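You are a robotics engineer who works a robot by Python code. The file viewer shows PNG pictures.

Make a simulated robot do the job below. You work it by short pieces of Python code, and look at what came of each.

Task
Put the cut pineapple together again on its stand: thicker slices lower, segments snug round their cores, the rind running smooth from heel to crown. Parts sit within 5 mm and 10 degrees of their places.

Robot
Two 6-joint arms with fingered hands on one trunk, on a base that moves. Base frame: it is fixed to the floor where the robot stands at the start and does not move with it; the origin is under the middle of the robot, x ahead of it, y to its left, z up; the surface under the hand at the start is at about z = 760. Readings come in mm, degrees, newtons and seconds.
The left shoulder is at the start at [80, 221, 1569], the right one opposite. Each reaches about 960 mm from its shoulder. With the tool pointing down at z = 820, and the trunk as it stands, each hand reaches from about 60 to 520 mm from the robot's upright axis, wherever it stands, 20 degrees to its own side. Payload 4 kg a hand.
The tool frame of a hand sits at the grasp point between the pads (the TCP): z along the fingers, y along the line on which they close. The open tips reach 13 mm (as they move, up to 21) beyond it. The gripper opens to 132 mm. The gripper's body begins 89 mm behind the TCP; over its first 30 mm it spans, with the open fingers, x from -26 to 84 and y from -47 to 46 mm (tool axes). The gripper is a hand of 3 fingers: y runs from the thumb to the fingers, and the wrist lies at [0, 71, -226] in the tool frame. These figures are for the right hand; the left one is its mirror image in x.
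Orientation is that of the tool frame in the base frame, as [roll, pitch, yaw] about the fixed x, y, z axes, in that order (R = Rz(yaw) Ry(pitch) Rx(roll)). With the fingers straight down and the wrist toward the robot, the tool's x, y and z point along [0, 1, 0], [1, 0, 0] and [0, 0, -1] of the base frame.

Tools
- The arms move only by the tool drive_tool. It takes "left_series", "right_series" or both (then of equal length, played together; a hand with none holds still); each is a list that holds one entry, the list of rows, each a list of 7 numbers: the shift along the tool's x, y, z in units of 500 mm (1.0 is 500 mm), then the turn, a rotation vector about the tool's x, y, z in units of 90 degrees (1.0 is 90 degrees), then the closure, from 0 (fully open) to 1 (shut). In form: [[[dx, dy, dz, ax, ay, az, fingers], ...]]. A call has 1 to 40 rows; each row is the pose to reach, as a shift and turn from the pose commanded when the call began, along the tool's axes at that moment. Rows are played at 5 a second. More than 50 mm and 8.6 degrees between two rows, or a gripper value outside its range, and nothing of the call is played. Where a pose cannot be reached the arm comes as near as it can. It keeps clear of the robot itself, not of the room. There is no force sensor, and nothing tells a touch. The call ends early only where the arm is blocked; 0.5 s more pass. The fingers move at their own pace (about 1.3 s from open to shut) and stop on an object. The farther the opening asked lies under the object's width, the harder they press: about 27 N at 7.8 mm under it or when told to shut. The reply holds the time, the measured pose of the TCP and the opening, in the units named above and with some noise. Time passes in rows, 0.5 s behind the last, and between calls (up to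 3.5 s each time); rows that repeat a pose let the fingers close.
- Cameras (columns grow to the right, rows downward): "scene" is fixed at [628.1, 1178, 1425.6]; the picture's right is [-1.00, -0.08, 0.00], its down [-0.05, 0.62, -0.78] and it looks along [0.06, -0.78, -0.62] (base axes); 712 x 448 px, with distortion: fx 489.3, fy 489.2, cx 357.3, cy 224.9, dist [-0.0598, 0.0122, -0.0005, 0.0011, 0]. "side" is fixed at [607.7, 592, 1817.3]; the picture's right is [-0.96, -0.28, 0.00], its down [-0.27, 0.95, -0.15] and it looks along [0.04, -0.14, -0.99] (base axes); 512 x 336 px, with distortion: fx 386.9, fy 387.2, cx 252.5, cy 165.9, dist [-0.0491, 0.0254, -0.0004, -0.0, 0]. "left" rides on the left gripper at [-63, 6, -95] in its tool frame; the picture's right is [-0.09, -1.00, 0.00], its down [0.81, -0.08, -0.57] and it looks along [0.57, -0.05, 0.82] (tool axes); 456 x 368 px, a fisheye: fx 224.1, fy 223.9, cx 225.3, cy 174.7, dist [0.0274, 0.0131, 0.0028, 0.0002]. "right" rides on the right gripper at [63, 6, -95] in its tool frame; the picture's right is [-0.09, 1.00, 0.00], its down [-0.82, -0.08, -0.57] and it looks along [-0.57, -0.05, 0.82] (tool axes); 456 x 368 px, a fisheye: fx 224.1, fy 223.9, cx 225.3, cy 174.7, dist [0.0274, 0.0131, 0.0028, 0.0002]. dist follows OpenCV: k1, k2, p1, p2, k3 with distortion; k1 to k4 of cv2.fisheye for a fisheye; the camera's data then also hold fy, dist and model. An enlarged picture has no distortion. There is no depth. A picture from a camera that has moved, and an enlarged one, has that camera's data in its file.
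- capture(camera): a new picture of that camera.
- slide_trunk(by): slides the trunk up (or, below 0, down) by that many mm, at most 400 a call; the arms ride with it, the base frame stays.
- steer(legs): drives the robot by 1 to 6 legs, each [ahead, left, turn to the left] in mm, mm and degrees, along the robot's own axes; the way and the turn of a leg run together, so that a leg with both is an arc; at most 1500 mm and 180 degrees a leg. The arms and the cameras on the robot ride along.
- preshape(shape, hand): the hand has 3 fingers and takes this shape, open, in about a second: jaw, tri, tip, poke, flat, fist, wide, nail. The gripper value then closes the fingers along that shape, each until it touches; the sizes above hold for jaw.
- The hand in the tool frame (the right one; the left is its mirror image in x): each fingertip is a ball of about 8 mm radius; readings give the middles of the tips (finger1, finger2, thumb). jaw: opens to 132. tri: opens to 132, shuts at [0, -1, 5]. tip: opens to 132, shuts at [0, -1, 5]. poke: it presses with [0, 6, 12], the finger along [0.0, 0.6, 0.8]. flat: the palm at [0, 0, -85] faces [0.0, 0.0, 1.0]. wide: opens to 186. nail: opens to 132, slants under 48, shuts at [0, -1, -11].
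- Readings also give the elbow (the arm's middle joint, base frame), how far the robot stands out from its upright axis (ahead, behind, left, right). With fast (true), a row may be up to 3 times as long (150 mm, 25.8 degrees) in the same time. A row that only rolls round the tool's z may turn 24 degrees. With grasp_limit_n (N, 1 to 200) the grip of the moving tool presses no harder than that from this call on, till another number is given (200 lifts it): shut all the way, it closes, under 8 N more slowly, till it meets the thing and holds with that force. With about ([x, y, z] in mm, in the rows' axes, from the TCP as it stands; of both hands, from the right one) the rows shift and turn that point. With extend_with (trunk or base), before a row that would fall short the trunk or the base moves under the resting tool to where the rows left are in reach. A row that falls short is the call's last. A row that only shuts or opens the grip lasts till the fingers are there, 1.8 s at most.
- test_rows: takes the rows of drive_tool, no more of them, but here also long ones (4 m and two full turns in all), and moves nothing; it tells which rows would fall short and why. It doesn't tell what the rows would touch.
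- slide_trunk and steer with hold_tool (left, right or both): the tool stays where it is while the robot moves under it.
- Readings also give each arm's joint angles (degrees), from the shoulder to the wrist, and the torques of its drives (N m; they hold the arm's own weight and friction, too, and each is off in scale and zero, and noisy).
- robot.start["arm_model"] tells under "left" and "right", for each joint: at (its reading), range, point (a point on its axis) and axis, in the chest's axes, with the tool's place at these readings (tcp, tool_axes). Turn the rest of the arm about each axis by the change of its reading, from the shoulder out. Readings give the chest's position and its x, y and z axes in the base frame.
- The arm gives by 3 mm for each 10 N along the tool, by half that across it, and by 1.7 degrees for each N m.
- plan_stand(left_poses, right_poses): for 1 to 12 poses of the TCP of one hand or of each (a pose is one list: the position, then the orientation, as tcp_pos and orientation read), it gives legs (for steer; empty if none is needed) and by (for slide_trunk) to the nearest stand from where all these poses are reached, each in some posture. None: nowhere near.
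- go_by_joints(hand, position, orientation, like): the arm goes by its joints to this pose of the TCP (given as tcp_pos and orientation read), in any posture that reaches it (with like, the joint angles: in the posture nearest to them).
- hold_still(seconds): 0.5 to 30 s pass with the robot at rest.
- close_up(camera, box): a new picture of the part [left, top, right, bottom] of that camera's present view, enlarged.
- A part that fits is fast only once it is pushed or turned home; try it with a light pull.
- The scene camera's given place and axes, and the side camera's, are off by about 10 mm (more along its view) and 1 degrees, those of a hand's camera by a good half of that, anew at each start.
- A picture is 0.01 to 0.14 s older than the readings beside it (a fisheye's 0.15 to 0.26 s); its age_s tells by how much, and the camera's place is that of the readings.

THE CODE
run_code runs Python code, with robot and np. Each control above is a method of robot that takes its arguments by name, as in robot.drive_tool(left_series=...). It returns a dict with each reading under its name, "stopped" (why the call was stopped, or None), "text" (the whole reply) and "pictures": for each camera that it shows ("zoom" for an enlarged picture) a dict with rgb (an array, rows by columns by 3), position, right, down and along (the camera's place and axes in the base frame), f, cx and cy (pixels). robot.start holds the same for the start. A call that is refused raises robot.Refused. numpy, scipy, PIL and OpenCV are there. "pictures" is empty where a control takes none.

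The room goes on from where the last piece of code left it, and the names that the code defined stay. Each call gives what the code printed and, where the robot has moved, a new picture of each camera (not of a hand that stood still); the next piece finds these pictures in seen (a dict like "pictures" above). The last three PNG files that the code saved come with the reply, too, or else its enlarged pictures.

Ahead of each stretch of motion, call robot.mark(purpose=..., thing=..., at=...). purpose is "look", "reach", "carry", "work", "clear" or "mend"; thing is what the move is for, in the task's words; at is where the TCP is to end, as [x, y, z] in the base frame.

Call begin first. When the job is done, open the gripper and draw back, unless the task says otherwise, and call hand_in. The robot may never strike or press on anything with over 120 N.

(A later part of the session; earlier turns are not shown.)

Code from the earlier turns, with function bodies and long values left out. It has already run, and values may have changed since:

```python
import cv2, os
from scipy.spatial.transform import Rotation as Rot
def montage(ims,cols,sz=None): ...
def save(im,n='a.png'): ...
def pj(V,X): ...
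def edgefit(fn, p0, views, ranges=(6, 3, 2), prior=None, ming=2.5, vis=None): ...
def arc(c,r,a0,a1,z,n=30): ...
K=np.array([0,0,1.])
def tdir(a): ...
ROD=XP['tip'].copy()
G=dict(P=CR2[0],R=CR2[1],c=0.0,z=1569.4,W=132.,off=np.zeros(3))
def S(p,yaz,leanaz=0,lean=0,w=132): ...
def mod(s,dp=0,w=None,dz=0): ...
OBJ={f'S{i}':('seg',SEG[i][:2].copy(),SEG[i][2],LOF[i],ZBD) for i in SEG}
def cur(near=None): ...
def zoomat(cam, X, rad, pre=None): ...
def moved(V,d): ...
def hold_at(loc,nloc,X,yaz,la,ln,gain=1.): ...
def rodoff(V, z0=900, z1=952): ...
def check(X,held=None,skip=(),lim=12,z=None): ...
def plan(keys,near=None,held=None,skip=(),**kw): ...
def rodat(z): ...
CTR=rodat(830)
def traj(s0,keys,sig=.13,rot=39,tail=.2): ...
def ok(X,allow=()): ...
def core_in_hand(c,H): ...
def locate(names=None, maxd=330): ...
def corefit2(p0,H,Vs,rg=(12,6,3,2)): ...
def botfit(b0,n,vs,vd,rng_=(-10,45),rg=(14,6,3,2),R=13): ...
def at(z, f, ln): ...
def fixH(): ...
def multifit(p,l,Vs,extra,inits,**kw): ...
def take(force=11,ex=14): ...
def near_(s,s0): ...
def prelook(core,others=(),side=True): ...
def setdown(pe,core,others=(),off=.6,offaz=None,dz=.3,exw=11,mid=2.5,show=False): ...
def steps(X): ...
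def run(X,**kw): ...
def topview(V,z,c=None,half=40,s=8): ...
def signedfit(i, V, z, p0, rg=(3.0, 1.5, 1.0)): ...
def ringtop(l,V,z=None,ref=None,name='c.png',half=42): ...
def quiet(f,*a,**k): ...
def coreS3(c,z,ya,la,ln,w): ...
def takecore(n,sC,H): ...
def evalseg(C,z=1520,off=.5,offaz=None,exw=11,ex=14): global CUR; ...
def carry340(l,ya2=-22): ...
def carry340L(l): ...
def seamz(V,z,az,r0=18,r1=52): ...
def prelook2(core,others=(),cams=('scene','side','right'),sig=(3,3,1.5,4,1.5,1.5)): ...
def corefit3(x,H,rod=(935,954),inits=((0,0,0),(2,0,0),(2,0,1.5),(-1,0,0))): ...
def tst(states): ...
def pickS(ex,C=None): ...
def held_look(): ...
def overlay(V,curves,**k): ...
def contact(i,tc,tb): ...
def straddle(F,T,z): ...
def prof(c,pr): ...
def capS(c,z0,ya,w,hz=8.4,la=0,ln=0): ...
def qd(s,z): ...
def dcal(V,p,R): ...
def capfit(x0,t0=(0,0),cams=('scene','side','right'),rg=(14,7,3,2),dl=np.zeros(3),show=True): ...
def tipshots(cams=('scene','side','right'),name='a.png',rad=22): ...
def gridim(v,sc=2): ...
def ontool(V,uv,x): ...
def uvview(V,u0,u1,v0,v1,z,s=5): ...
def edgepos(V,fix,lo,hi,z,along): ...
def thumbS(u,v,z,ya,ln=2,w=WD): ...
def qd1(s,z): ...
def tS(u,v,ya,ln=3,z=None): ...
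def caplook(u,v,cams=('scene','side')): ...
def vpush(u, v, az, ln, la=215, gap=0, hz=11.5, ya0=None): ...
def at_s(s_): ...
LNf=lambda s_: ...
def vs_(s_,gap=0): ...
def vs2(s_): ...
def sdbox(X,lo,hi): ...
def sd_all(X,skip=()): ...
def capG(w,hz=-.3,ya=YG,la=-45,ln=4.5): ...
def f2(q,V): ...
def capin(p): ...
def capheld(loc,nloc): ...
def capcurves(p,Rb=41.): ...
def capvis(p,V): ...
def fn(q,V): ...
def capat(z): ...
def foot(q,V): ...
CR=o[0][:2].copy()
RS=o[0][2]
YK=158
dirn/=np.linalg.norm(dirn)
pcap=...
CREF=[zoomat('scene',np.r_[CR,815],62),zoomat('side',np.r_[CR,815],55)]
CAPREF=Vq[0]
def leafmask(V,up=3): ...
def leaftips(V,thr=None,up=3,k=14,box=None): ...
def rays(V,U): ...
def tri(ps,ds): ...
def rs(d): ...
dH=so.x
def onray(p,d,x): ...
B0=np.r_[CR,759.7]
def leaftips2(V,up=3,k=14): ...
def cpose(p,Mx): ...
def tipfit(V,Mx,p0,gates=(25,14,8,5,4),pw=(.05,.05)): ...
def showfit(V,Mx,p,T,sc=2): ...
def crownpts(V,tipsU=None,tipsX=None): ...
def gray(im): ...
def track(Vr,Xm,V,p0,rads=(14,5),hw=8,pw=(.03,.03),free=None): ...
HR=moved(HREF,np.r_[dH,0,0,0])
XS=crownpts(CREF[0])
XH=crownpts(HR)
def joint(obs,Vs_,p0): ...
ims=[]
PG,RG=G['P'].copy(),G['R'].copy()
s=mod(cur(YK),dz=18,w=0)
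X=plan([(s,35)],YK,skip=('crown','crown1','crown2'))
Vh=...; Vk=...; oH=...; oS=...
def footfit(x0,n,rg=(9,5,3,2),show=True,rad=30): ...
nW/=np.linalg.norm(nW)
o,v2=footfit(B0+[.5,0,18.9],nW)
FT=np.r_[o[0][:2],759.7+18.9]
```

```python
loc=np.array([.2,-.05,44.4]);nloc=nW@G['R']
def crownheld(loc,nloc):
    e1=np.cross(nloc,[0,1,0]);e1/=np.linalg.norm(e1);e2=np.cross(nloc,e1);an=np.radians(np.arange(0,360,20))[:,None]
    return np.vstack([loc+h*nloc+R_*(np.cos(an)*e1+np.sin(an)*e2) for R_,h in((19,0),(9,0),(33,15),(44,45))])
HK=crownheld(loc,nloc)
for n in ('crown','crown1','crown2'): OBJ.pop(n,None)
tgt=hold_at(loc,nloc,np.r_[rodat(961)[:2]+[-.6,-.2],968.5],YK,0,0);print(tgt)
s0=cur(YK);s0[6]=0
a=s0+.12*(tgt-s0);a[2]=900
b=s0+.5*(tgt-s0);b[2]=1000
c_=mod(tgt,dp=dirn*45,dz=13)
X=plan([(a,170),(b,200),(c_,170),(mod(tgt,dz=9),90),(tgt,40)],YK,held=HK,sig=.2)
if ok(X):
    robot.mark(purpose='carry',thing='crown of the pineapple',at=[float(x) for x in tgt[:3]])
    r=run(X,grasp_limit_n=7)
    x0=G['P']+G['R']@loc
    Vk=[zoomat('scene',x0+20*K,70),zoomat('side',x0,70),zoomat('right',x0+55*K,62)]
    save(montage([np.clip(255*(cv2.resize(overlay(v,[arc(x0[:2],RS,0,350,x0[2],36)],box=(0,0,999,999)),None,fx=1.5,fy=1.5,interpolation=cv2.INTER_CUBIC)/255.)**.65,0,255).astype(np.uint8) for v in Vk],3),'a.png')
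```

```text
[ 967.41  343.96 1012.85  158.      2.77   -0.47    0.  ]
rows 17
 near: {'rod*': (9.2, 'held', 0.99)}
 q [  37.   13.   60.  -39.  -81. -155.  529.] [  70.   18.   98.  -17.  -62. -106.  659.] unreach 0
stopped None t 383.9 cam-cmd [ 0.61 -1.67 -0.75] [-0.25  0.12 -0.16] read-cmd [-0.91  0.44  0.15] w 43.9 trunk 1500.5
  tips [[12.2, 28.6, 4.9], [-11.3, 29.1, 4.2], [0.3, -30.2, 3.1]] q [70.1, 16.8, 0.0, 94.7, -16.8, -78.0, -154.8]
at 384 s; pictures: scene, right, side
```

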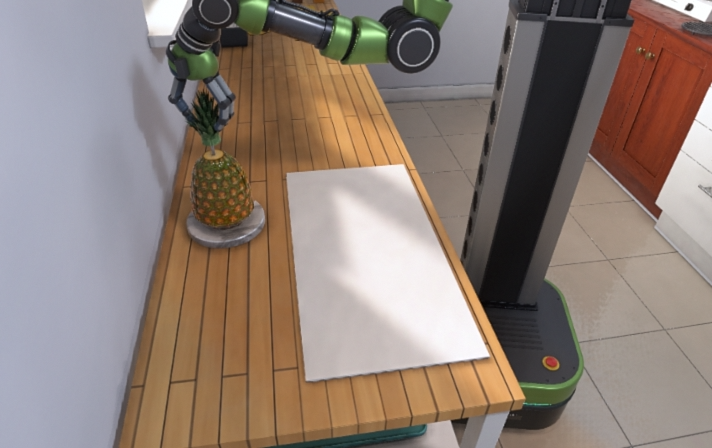

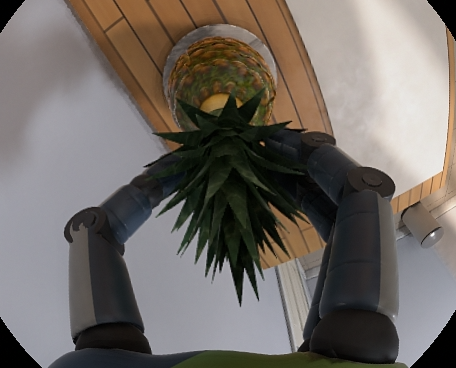

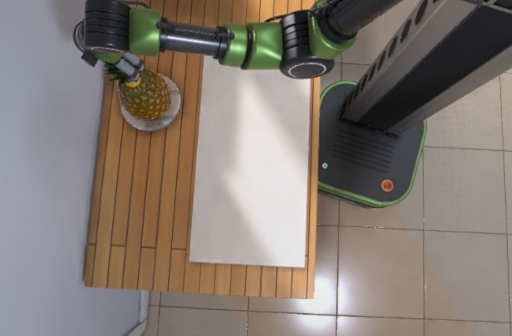

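View /workdir/runs/start0/a.png

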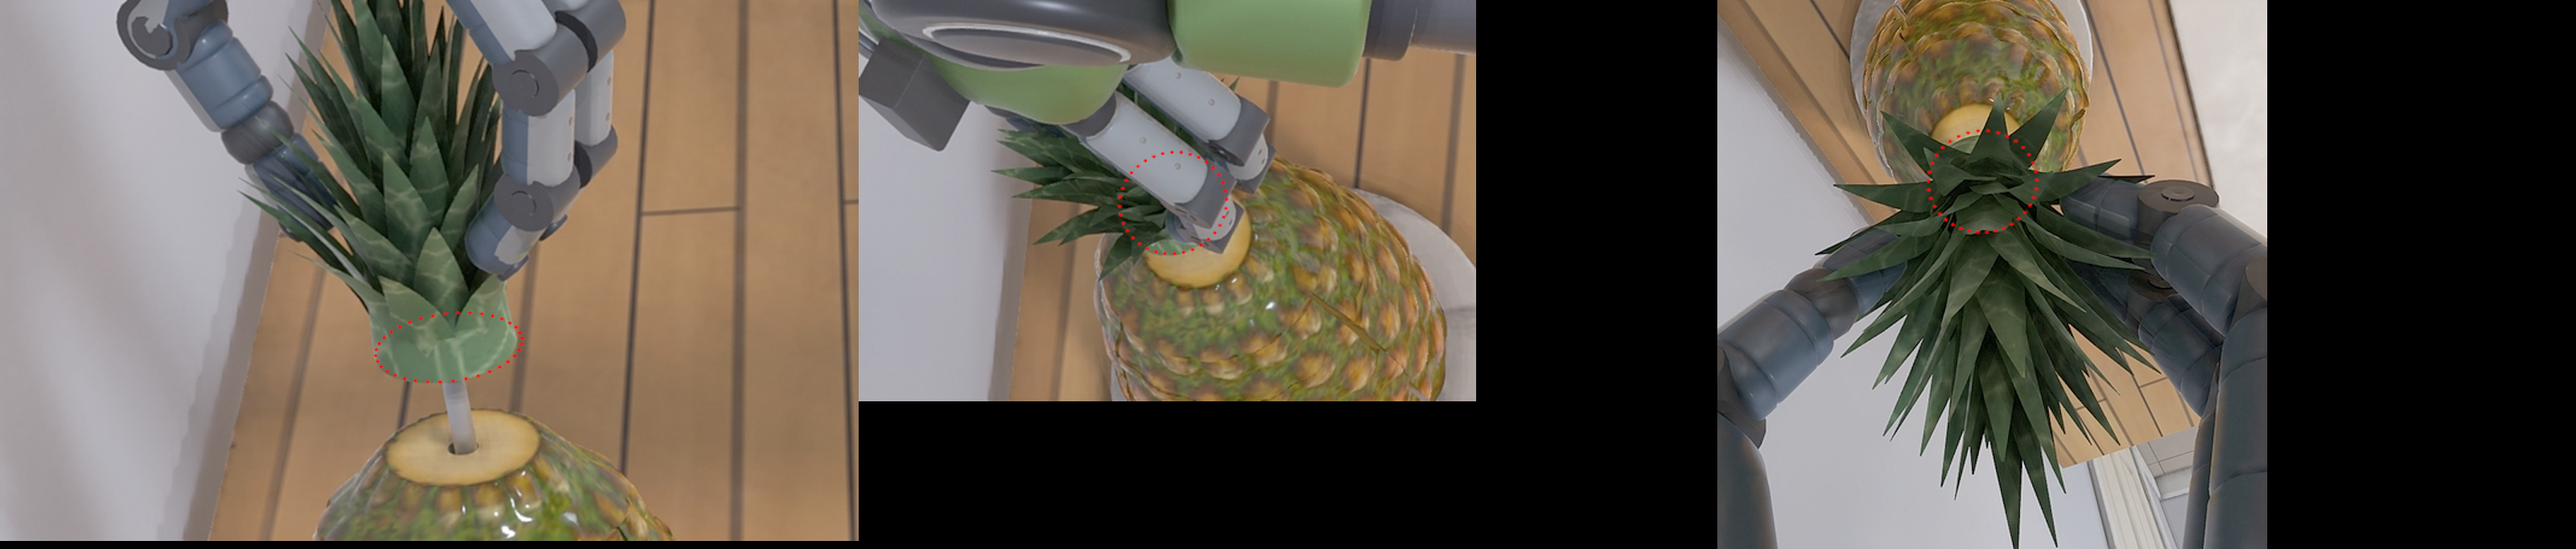

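```python
o,v2=footfit(x0,K,rad=32);t,nn=rodoff(v2,942,953);print('foot',o,'rodoff',t,nn)
al=np.cross(nn,K);d=np.r_[o[0][:2]-rodat(961)[:2],0]-t*nn;print('across',d@nn,'along',d@al,al)
Vh0=Vk[2];p0=np.r_[x0,0,0,0]
oH2=track(HR,XH,Vh0,p0);pH=oH2[0];print('hand',pH,oH2[1:3])
def intool(p,P,R): return (p[:3]-P)@R,Rot.from_rotvec(p[3:],degrees=True).as_matrix()[:,2]@R
print('now',intool(pH,G['P'],G['R']),'before',intool(oH[0],PG+18*K+dH,RG))
# hand camera against the cap's top and the stand's rim
Vh1=zoomat('right',np.r_[CTR[:2],900],75)
az=np.degrees(np.arctan2(*(Vh1['p'][:2]-CTR[:2])[::-1]))
cs=[arc(pcap[:2],20.14,az-62,az+62,pcap[2],30)]
vs=zoomat('side',x0,30)
save(montage([np.clip(255*(cv2.resize(i,None,fx=2,fy=2,interpolation=cv2.INTER_CUBIC)/255.)**.7,0,255).astype(np.uint8) for i in (overlay(Vh1,cs+[arc(ROD[:2],85,az-100,az+100,779.8,60)],box=(0,0,999,999)),overlay(vs,[arc(o[0][:2],18.6,0,350,x0[2],48),arc(pcap[:2],20.14,0,350,pcap[2],48)],box=(0,0,999,999)))],2),'a.png')
```

```text
foot (array([965.81, 345.03,  18.4 ]), np.float64(0.2679217280074342), 48) rodoff -0.029719796814141507 [ 0.93  0.37 -0.  ]
across 0.43926440074514184 along -1.1281337159926454 [ 0.37 -0.93  0.  ]
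hand [967.8  343.83 969.16  -0.44  -1.06  -0.31] (124, 1.374246311881734)
now (array([-0.39, -2.5 , 43.61]), array([ 0.01,  0.07, -1.  ])) before (array([ 0.24, -2.72, 43.72]), array([-0.  ,  0.07, -1.  ]))
at 384 s; pictures: b.png
```

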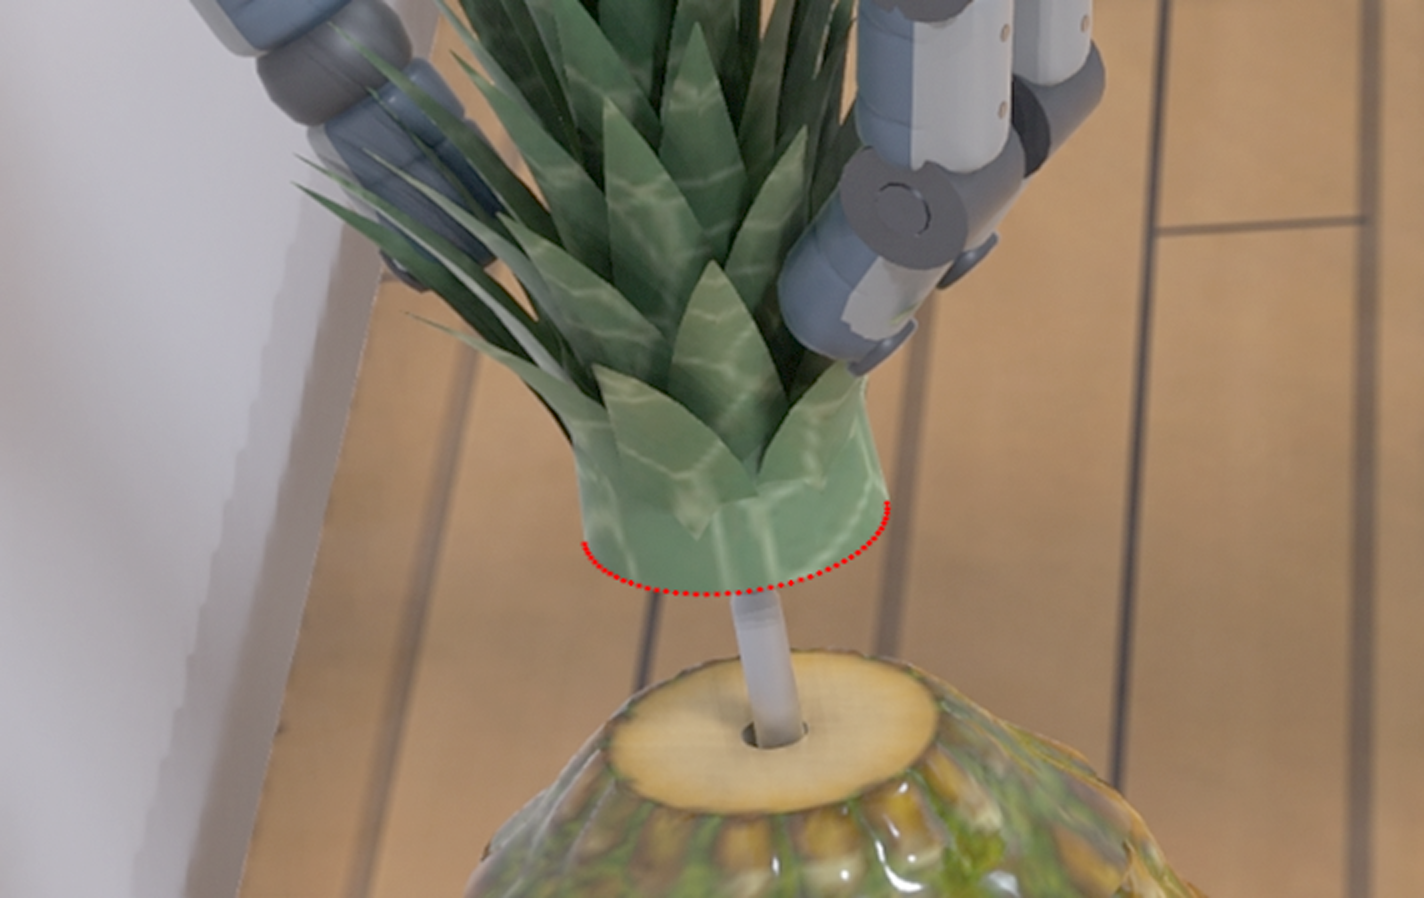

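View /workdir/runs/start0/a.png

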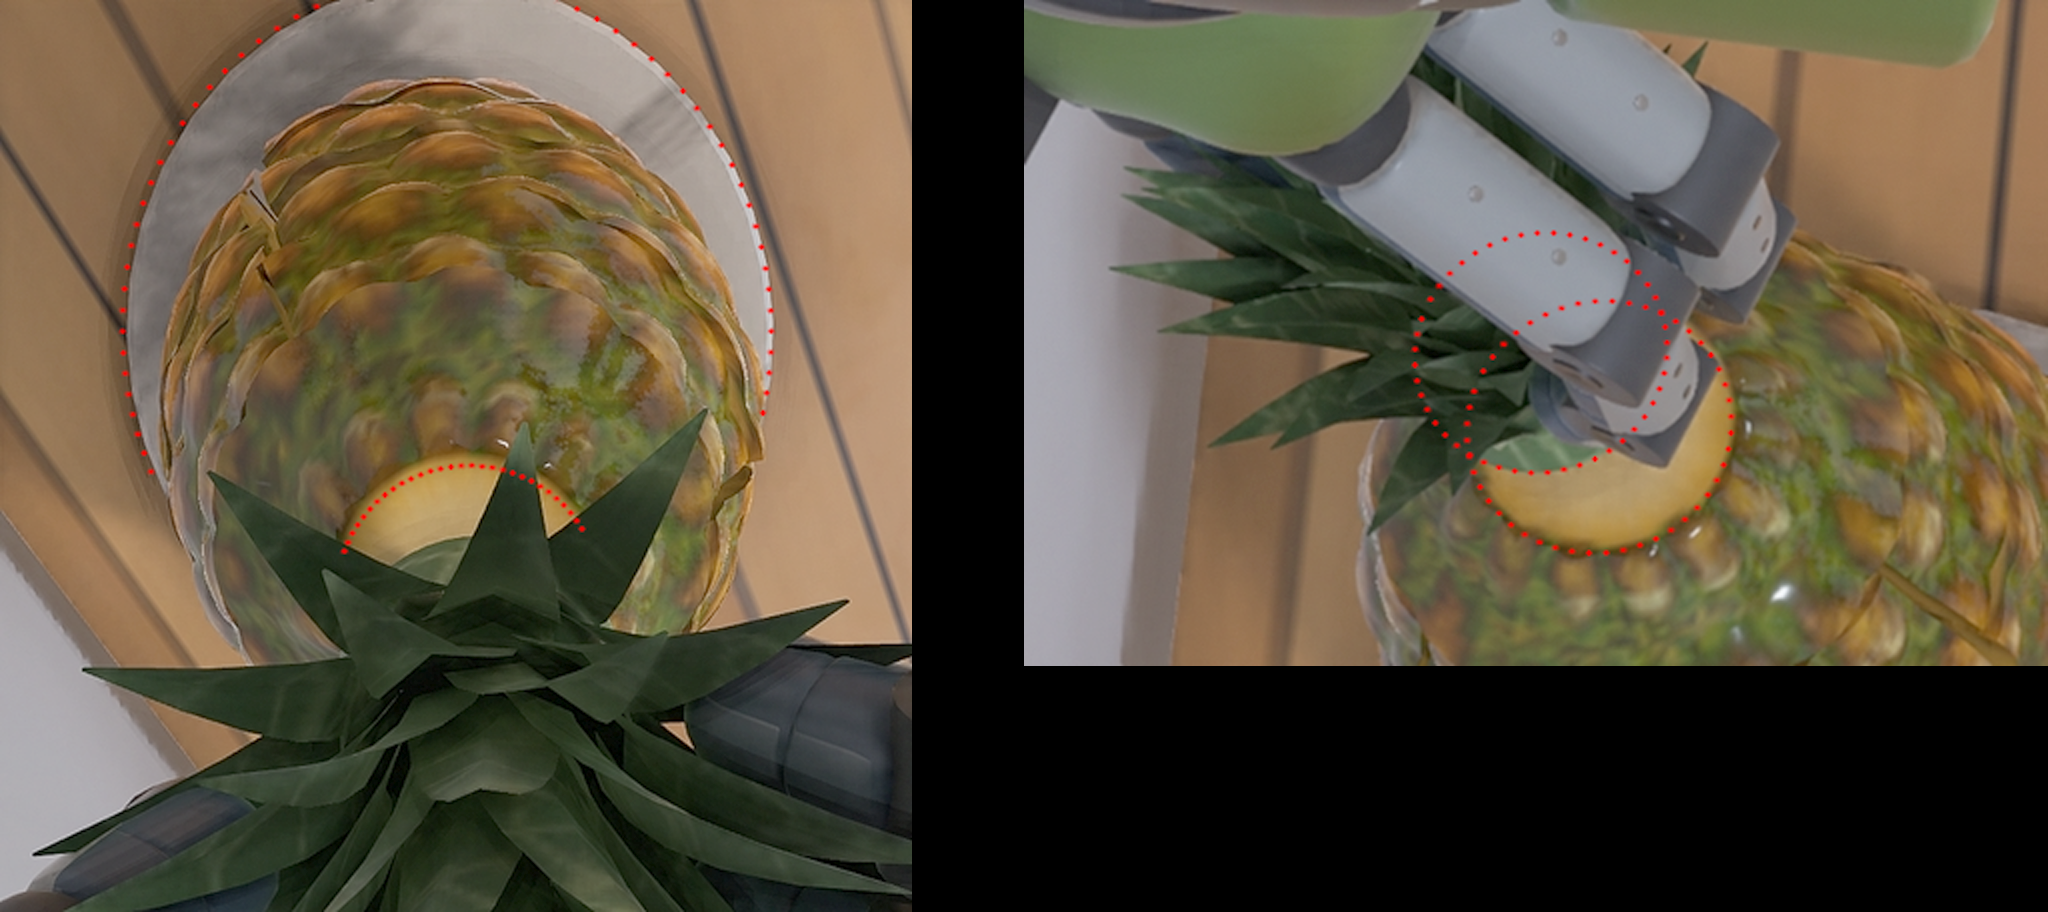

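```python
s=cur(YK);s[6]=0
s[:2]+=[-.1,-.8]
k1=mod(s,dz=-4);k2=mod(s,dz=-17);k3=mod(s,dz=-(968.5-939.0));k3[:2]+=[-.05,.1]
X=plan([(k1,12),(k2,18),(k3,22)],YK,held=HK,skip=('rod',))
if ok(X,allow=('cap*',)):
    robot.mark(purpose='carry',thing='crown of the pineapple',at=[float(x) for x in k3[:3]])
    r=run(X,grasp_limit_n=7)
    x0=G['P']+G['R']@loc
    Vk=[zoomat('scene',x0+20*K,45),zoomat('right',x0+55*K,62)]
    oH3=track(HR,XH,Vk[1],np.r_[x0+[2,0,1],0,-1,0]);print('in tool',intool(oH3[0],G['P'],G['R']),oH3[1:3])
    save(montage([np.clip(255*(cv2.resize(v['img'],None,fx=2,fy=2,interpolation=cv2.INTER_CUBIC)/255.)**.65,0,255).astype(np.uint8) for v in Vk],2),'a.png')
```

```text
rows 12
 near: {'cap*': (-0.2, 'held', 0.98)}
 q [  70.   15.   91.  -17.  -78. -155.  541.] [  70.   16.   95.  -17.  -73. -153.  556.] unreach 0
stopped None t 386.5 cam-cmd [ 0.34 -3.07 -1.17] [-0.19  0.01 -0.17] read-cmd [ 0.34  0.34 -0.05] w 43.9 trunk 1500.5
  tips [[12.2, 28.6, 4.9], [-11.3, 29.1, 4.2], [0.3, -30.2, 3.1]] q [70.2, 15.8, 0.0, 91.1, -17.1, -73.5, -153.6]
in tool (array([-0.39, -2.51, 43.69]), array([ 0.01,  0.07, -1.  ])) (125, 1.3584799103762464)
at 386 s; pictures: scene, right, side
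```

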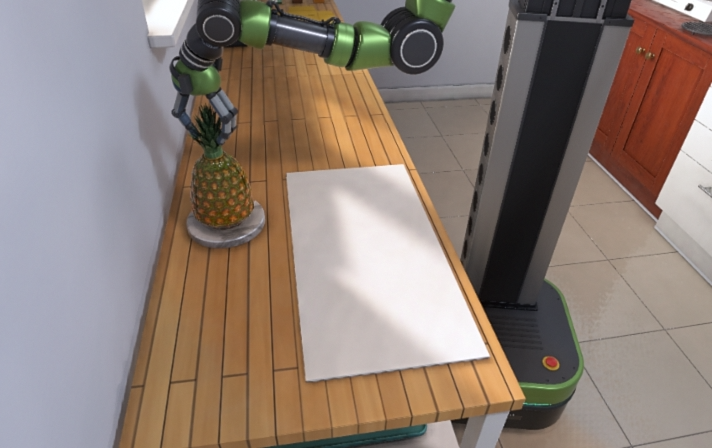

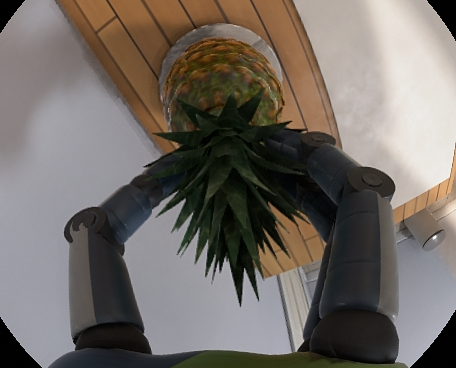

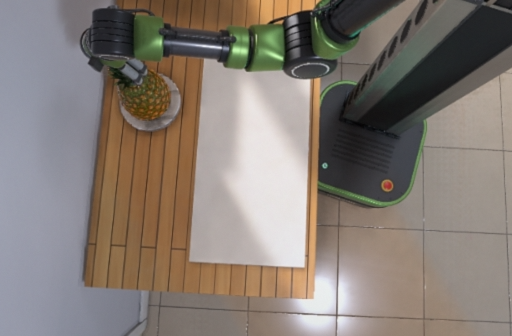

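View /workdir/runs/start0/a.png

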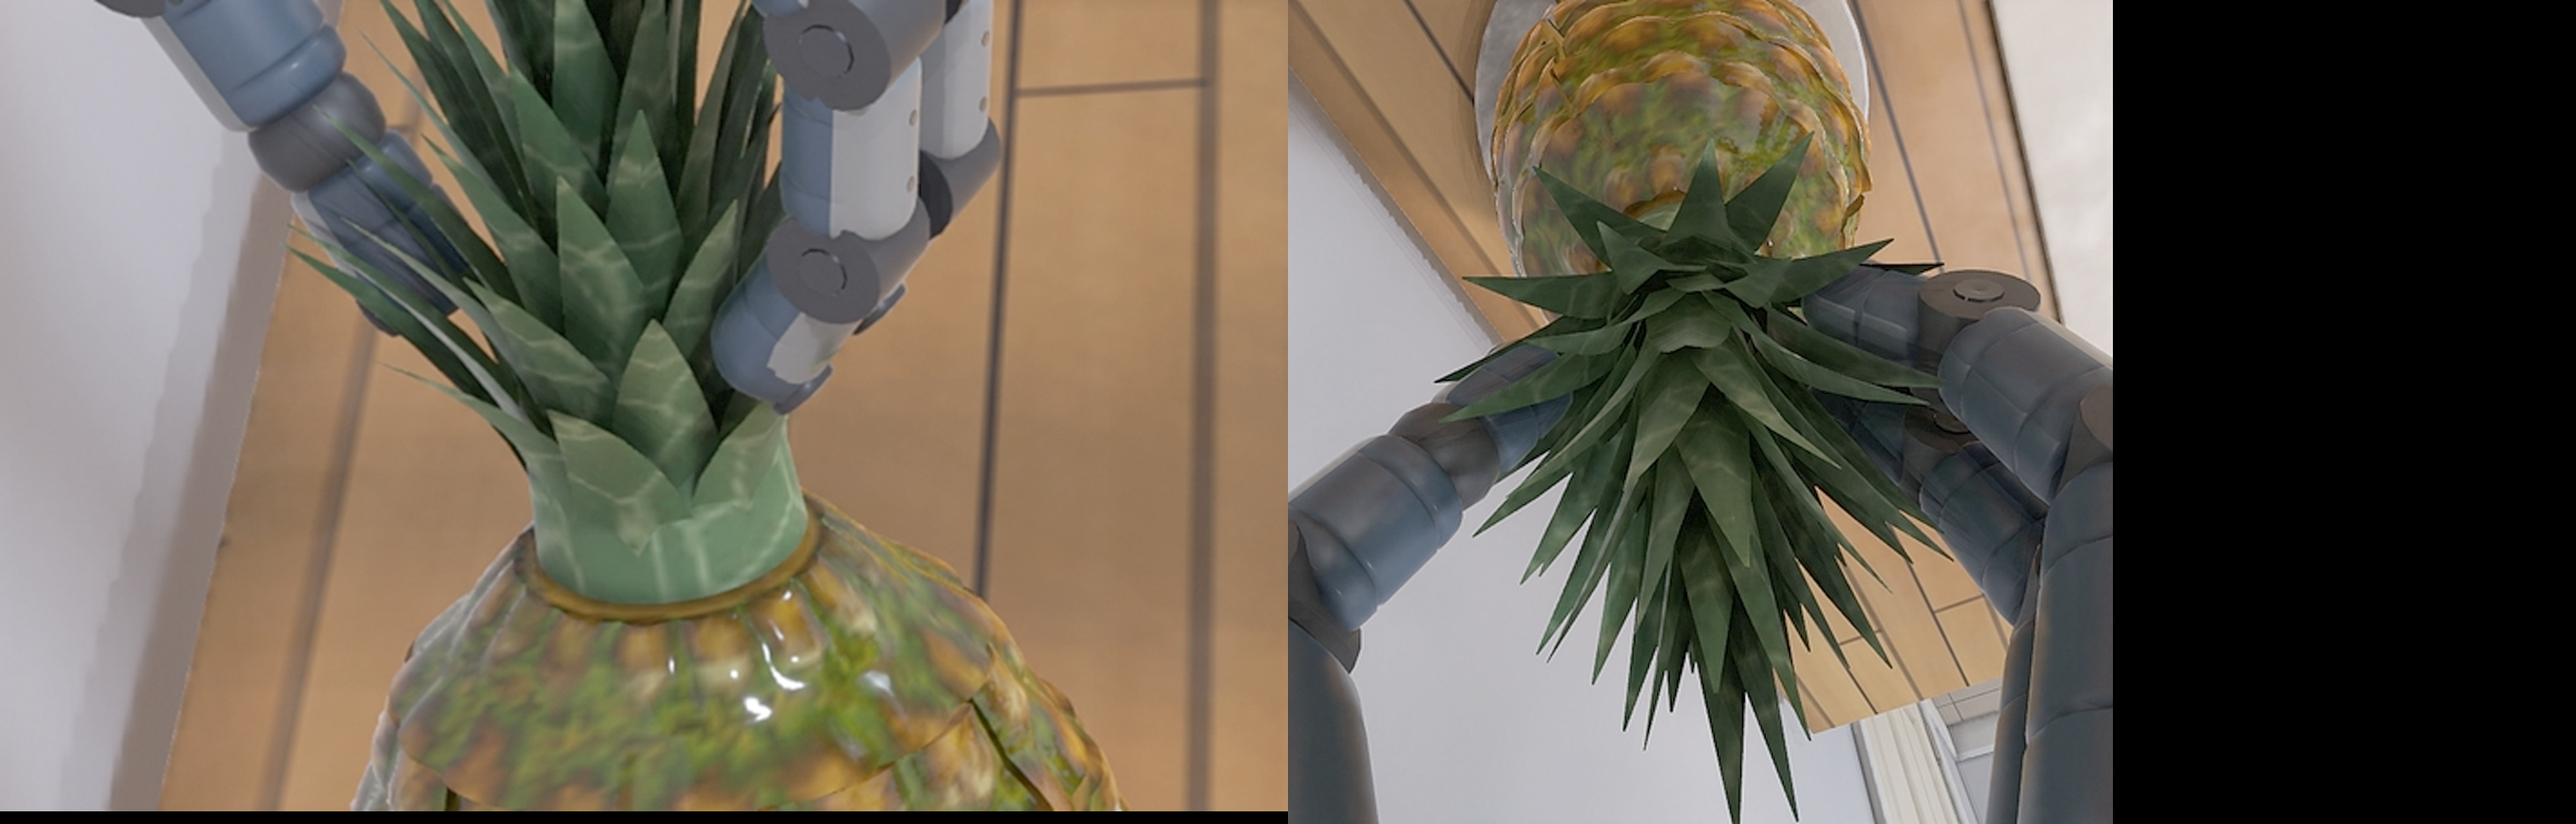

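```python
cx=rodat(950)[:2]
OBJ['crown']=('rnd',cx,939,984,24,45);OBJ['crown1']=('rnd',cx,984,1009,45,42);OBJ['crown2']=('rnd',cx,1009,1054,42,14)
G['hold']=0
s0=cur(YK);s0[6]=44.
k1=mod(s0,w=52,dz=-.6);k2=mod(s0,w=126,dz=-.6);k3=mod(s0,w=132,dz=70)
k4=S(np.r_[cx,1082]+35*tdir(225),YK,200,3,132)
k5=S(np.r_[cx,1090]+190*tdir(215),YK,200,12,132)
XA,XdA=traj(s0,[(k1,1.5),(k2,20),(k3,130),(k4,150),(k5,200)],sig=.14)
print(len(XA));i0=np.argmax(XdA[:,6]>120);G['nearplan']=check(XdA[i0:],lim=25);print(XA.round(0));print(ok(XA))
```

```text
18
 near: {'crown': (13.0, 'f2tip', 0.0), 'crown1': (11.7, 'f2link', 0.0), 'crown2': (10.2, 'f2link', 0.0)}
 q [  70.   -9.   92.  -17.  -84. -172.  340.] [  92.   17.  136.    2.  -74. -153.  553.] unreach 0
[[ 967.  343.  983.  158.    3.   -0.   44.]
 [ 967.  343.  983.  158.    3.   -0.   47.]
 [ 967.  343.  983.  158.    3.   -0.   52.]
 [ 967.  343.  983.  158.    3.   -0.   64.]
 [ 967.  343.  983.  158.    3.   -0.   81.]
 [ 967.  343.  983.  158.    3.   -0.   99.]
 [ 967.  343.  985.  158.    3.   -0.  116.]
 [ 967.  343.  998.  158.    3.   -0.  126.]
 [ 967.  343. 1022.  158.    3.   -0.  129.]
 [ 965.  340. 1047.  158.    2.   -1.  131.]
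 [ 955.  327. 1067.  158.   -0.   -1.  132.]
 [ 937.  304. 1080.  158.   -3.   -1.  132.]
 [ 911.  277. 1084.  158.   -6.   -2.  132.]
 [ 884.  249. 1087.  158.   -8.   -3.  132.]
 [ 858.  222. 1089.  158.  -10.   -4.  132.]
 [ 842.  206. 1090.  158.  -11.   -4.  132.]
 [ 839.  203. 1090.  158.  -11.   -4.  132.]
 [ 839.  202. 1090.  158.  -11.   -4.  132.]]
True
at 386 s; pictures: scene, side
```

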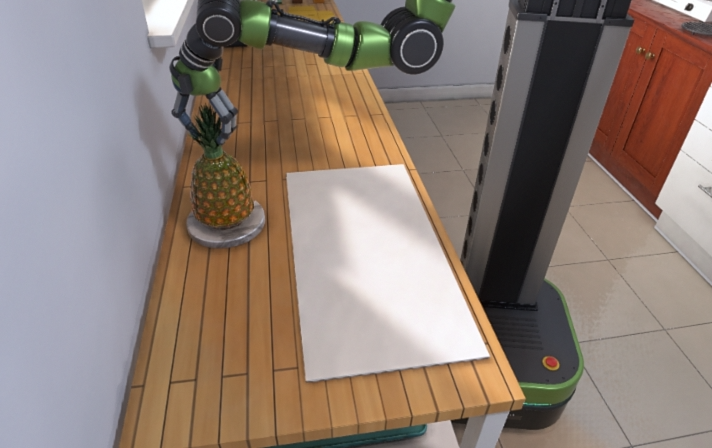

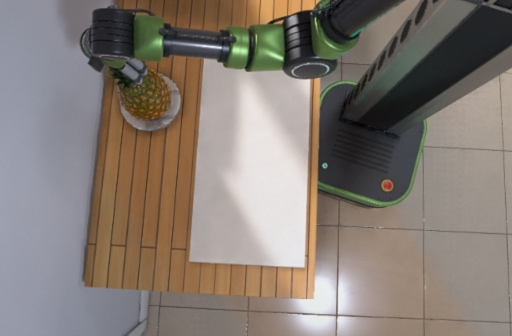

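```python
k4=S(np.r_[cx,1080]+35*tdir(238),YK-1,200,2,132)
k5=S(np.r_[cx,1080]+185*tdir(238),146,220,10,132)
XA,XdA=traj(s0,[(k1,1.5),(k2,20),(k3,130),(k4,150),(k5,200)],sig=.14)
i0=np.argmax(XdA[:,6]>120);G['nearplan']=check(XdA[i0:],lim=25)
if ok(XA):
    robot.mark(purpose='clear',thing='crown of the pineapple',at=[float(x) for x in k5[:3]])
    r=run(XA)
    Vf=[zoomat('scene',np.r_[CTR[:2],915],150),zoomat('side',np.r_[CTR[:2],915],120),zoomat('right',np.r_[CTR[:2],915],150)]
    save(montage([np.clip(255*(cv2.resize(v['img'],None,fx=1.8,fy=1.8,interpolation=cv2.INTER_CUBIC)/255.)**.75,0,255).astype(np.uint8) for v in Vf],2),'a.png')
```

```text
near: {'crown': (13.8, 'f2tip', 0.0), 'crown1': (12.5, 'f2link', 0.0), 'crown2': (11.3, 'f2link', 0.0)}
 q [  70.    4.   92.  -17.  -84. -163.  414.] [  95.   17.  122.   -3.  -74. -154.  552.] unreach 0
stopped None t 392.0 cam-cmd [-0.45 -2.05 -1.06] [-0.08 -0.09 -0.05] read-cmd [0.8  1.66 0.  ] w 131.9 trunk 1500.3
  tips [[11.4, 73.5, 4.6], [-12.2, 73.8, 5.5], [-0.4, -74.8, 3.8]] q [95.2, 4.2, 0.0, 121.6, -2.2, -82.1, -163.4]
at 392 s; pictures: scene, right, side
```

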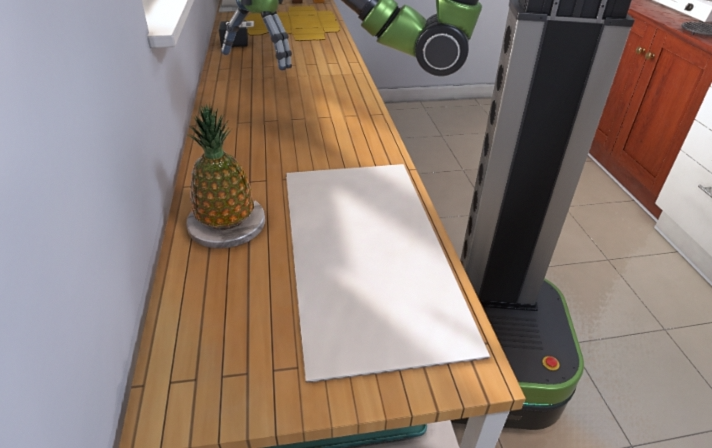

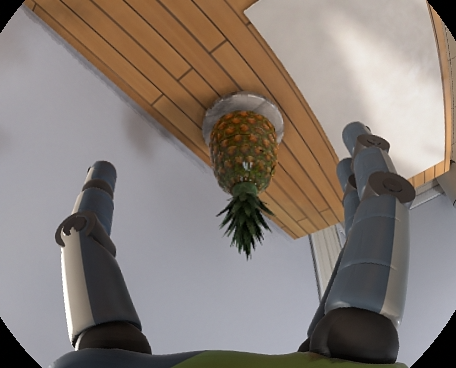

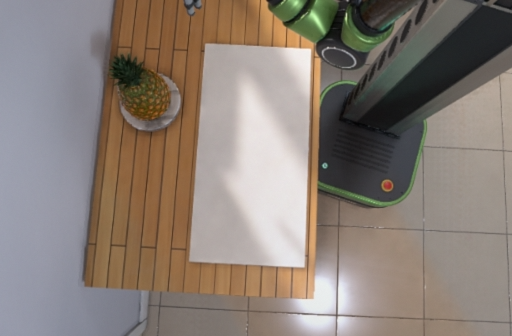

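View /workdir/runs/start0/a.png

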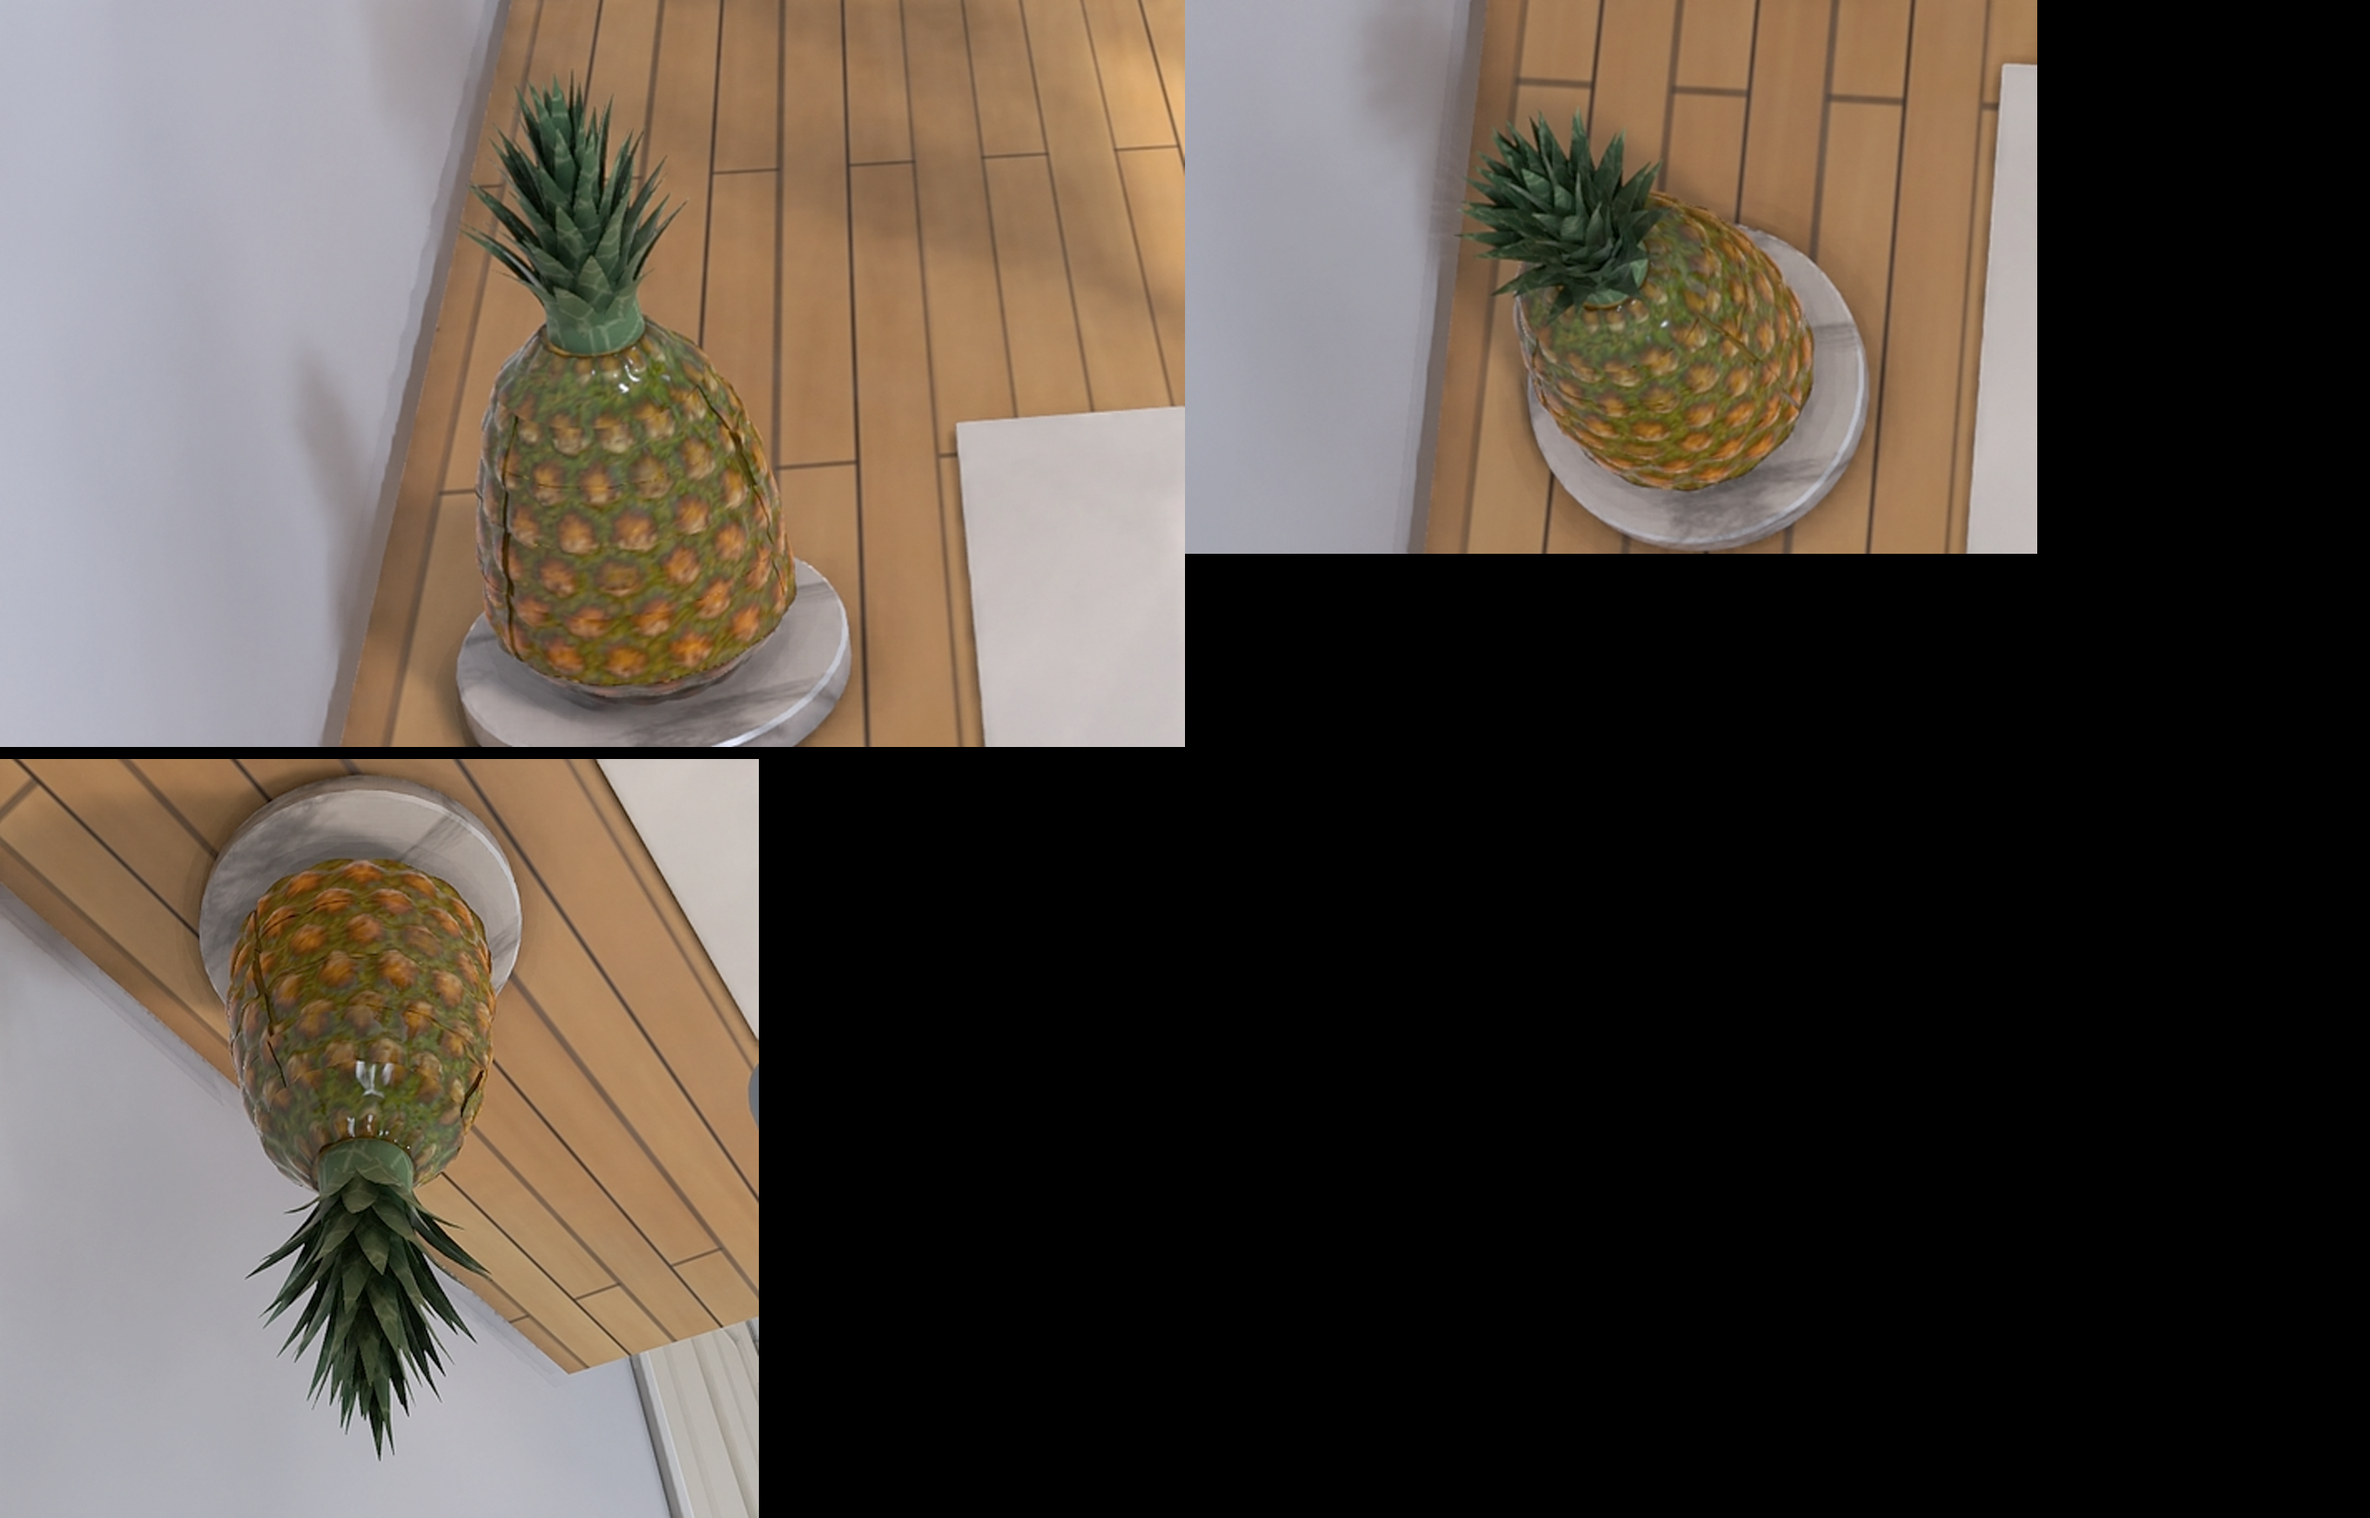

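```python
o,v2=footfit(np.r_[cx,938.8],K,rad=32,show=False);print('foot',o,o[0][:2]-rodat(939)[:2])
Vs_=zoomat('scene',np.r_[cx,995],62)
oS=track(CREF[0],XS,Vs_,np.r_[o[0][:2],938.8,0,0,0],pw=(5,.05));print('scene lean',oS[0],oS[1:3])
Vd=zoomat('side',np.r_[cx,995],55);XD=crownpts(CREF[1])
oD=track(CREF[1],XD,Vd,np.r_[o[0][:2],938.8,0,0,0],pw=(5,.05));print('side lean',oD[0],oD[1:3])
ims=[]
for cam,z_,rad in (('scene',890,62),('scene',825,62),('right',865,90),('side',860,80)):
    v=zoomat(cam,np.r_[CTR[:2],z_],rad);sc=760/v['img'].shape[0]
    ims.append(np.clip(255*(cv2.resize(v['img'],None,fx=sc,fy=sc,interpolation=cv2.INTER_CUBIC)/255.)**.75,0,255).astype(np.uint8))
save(montage(ims,2),'a.png')
v=zoomat('scene',np.r_[CTR[:2],905],65)
a_,b_=gray(CAPREF['img']).astype(np.float32),gray(v['img']).astype(np.float32)
for nm,(x_,y_) in dict(cap=(370,225),s4=(380,300),s3=(380,400),s4L=(215,290),s3L=(200,380),s4R=(530,250),s3R=(575,320)).items():
    T=a_[y_-18:y_+18,x_-18:x_+18];Cc=cv2.matchTemplate(b_[y_-26:y_+26,x_-26:x_+26],T,cv2.TM_CCOEFF_NORMED);j,i=np.unravel_index(Cc.argmax(),Cc.shape);print(nm,i-8,j-8,round(float(Cc.max()),2))
```

```text
foot (array([964.23, 345.68,  18.88]), np.float64(0.3255173737745774), 47) [-1.57  1.78]
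scene lean [966.13 345.66 938.84  -1.36  -0.84   5.15] (42, 1.6231404387984298)
side lean [964.22 345.66 938.81   0.    -1.64  -0.3 ] (14, 1.476868072529328)
cap 1 0 0.99
s4 0 0 1.0
s3 0 0 1.0
s4L 0 0 1.0
s3L 0 0 1.0
s4R 0 0 1.0
s3R 0 0 1.0
at 392 s; pictures: none, as the robot has not moved
```

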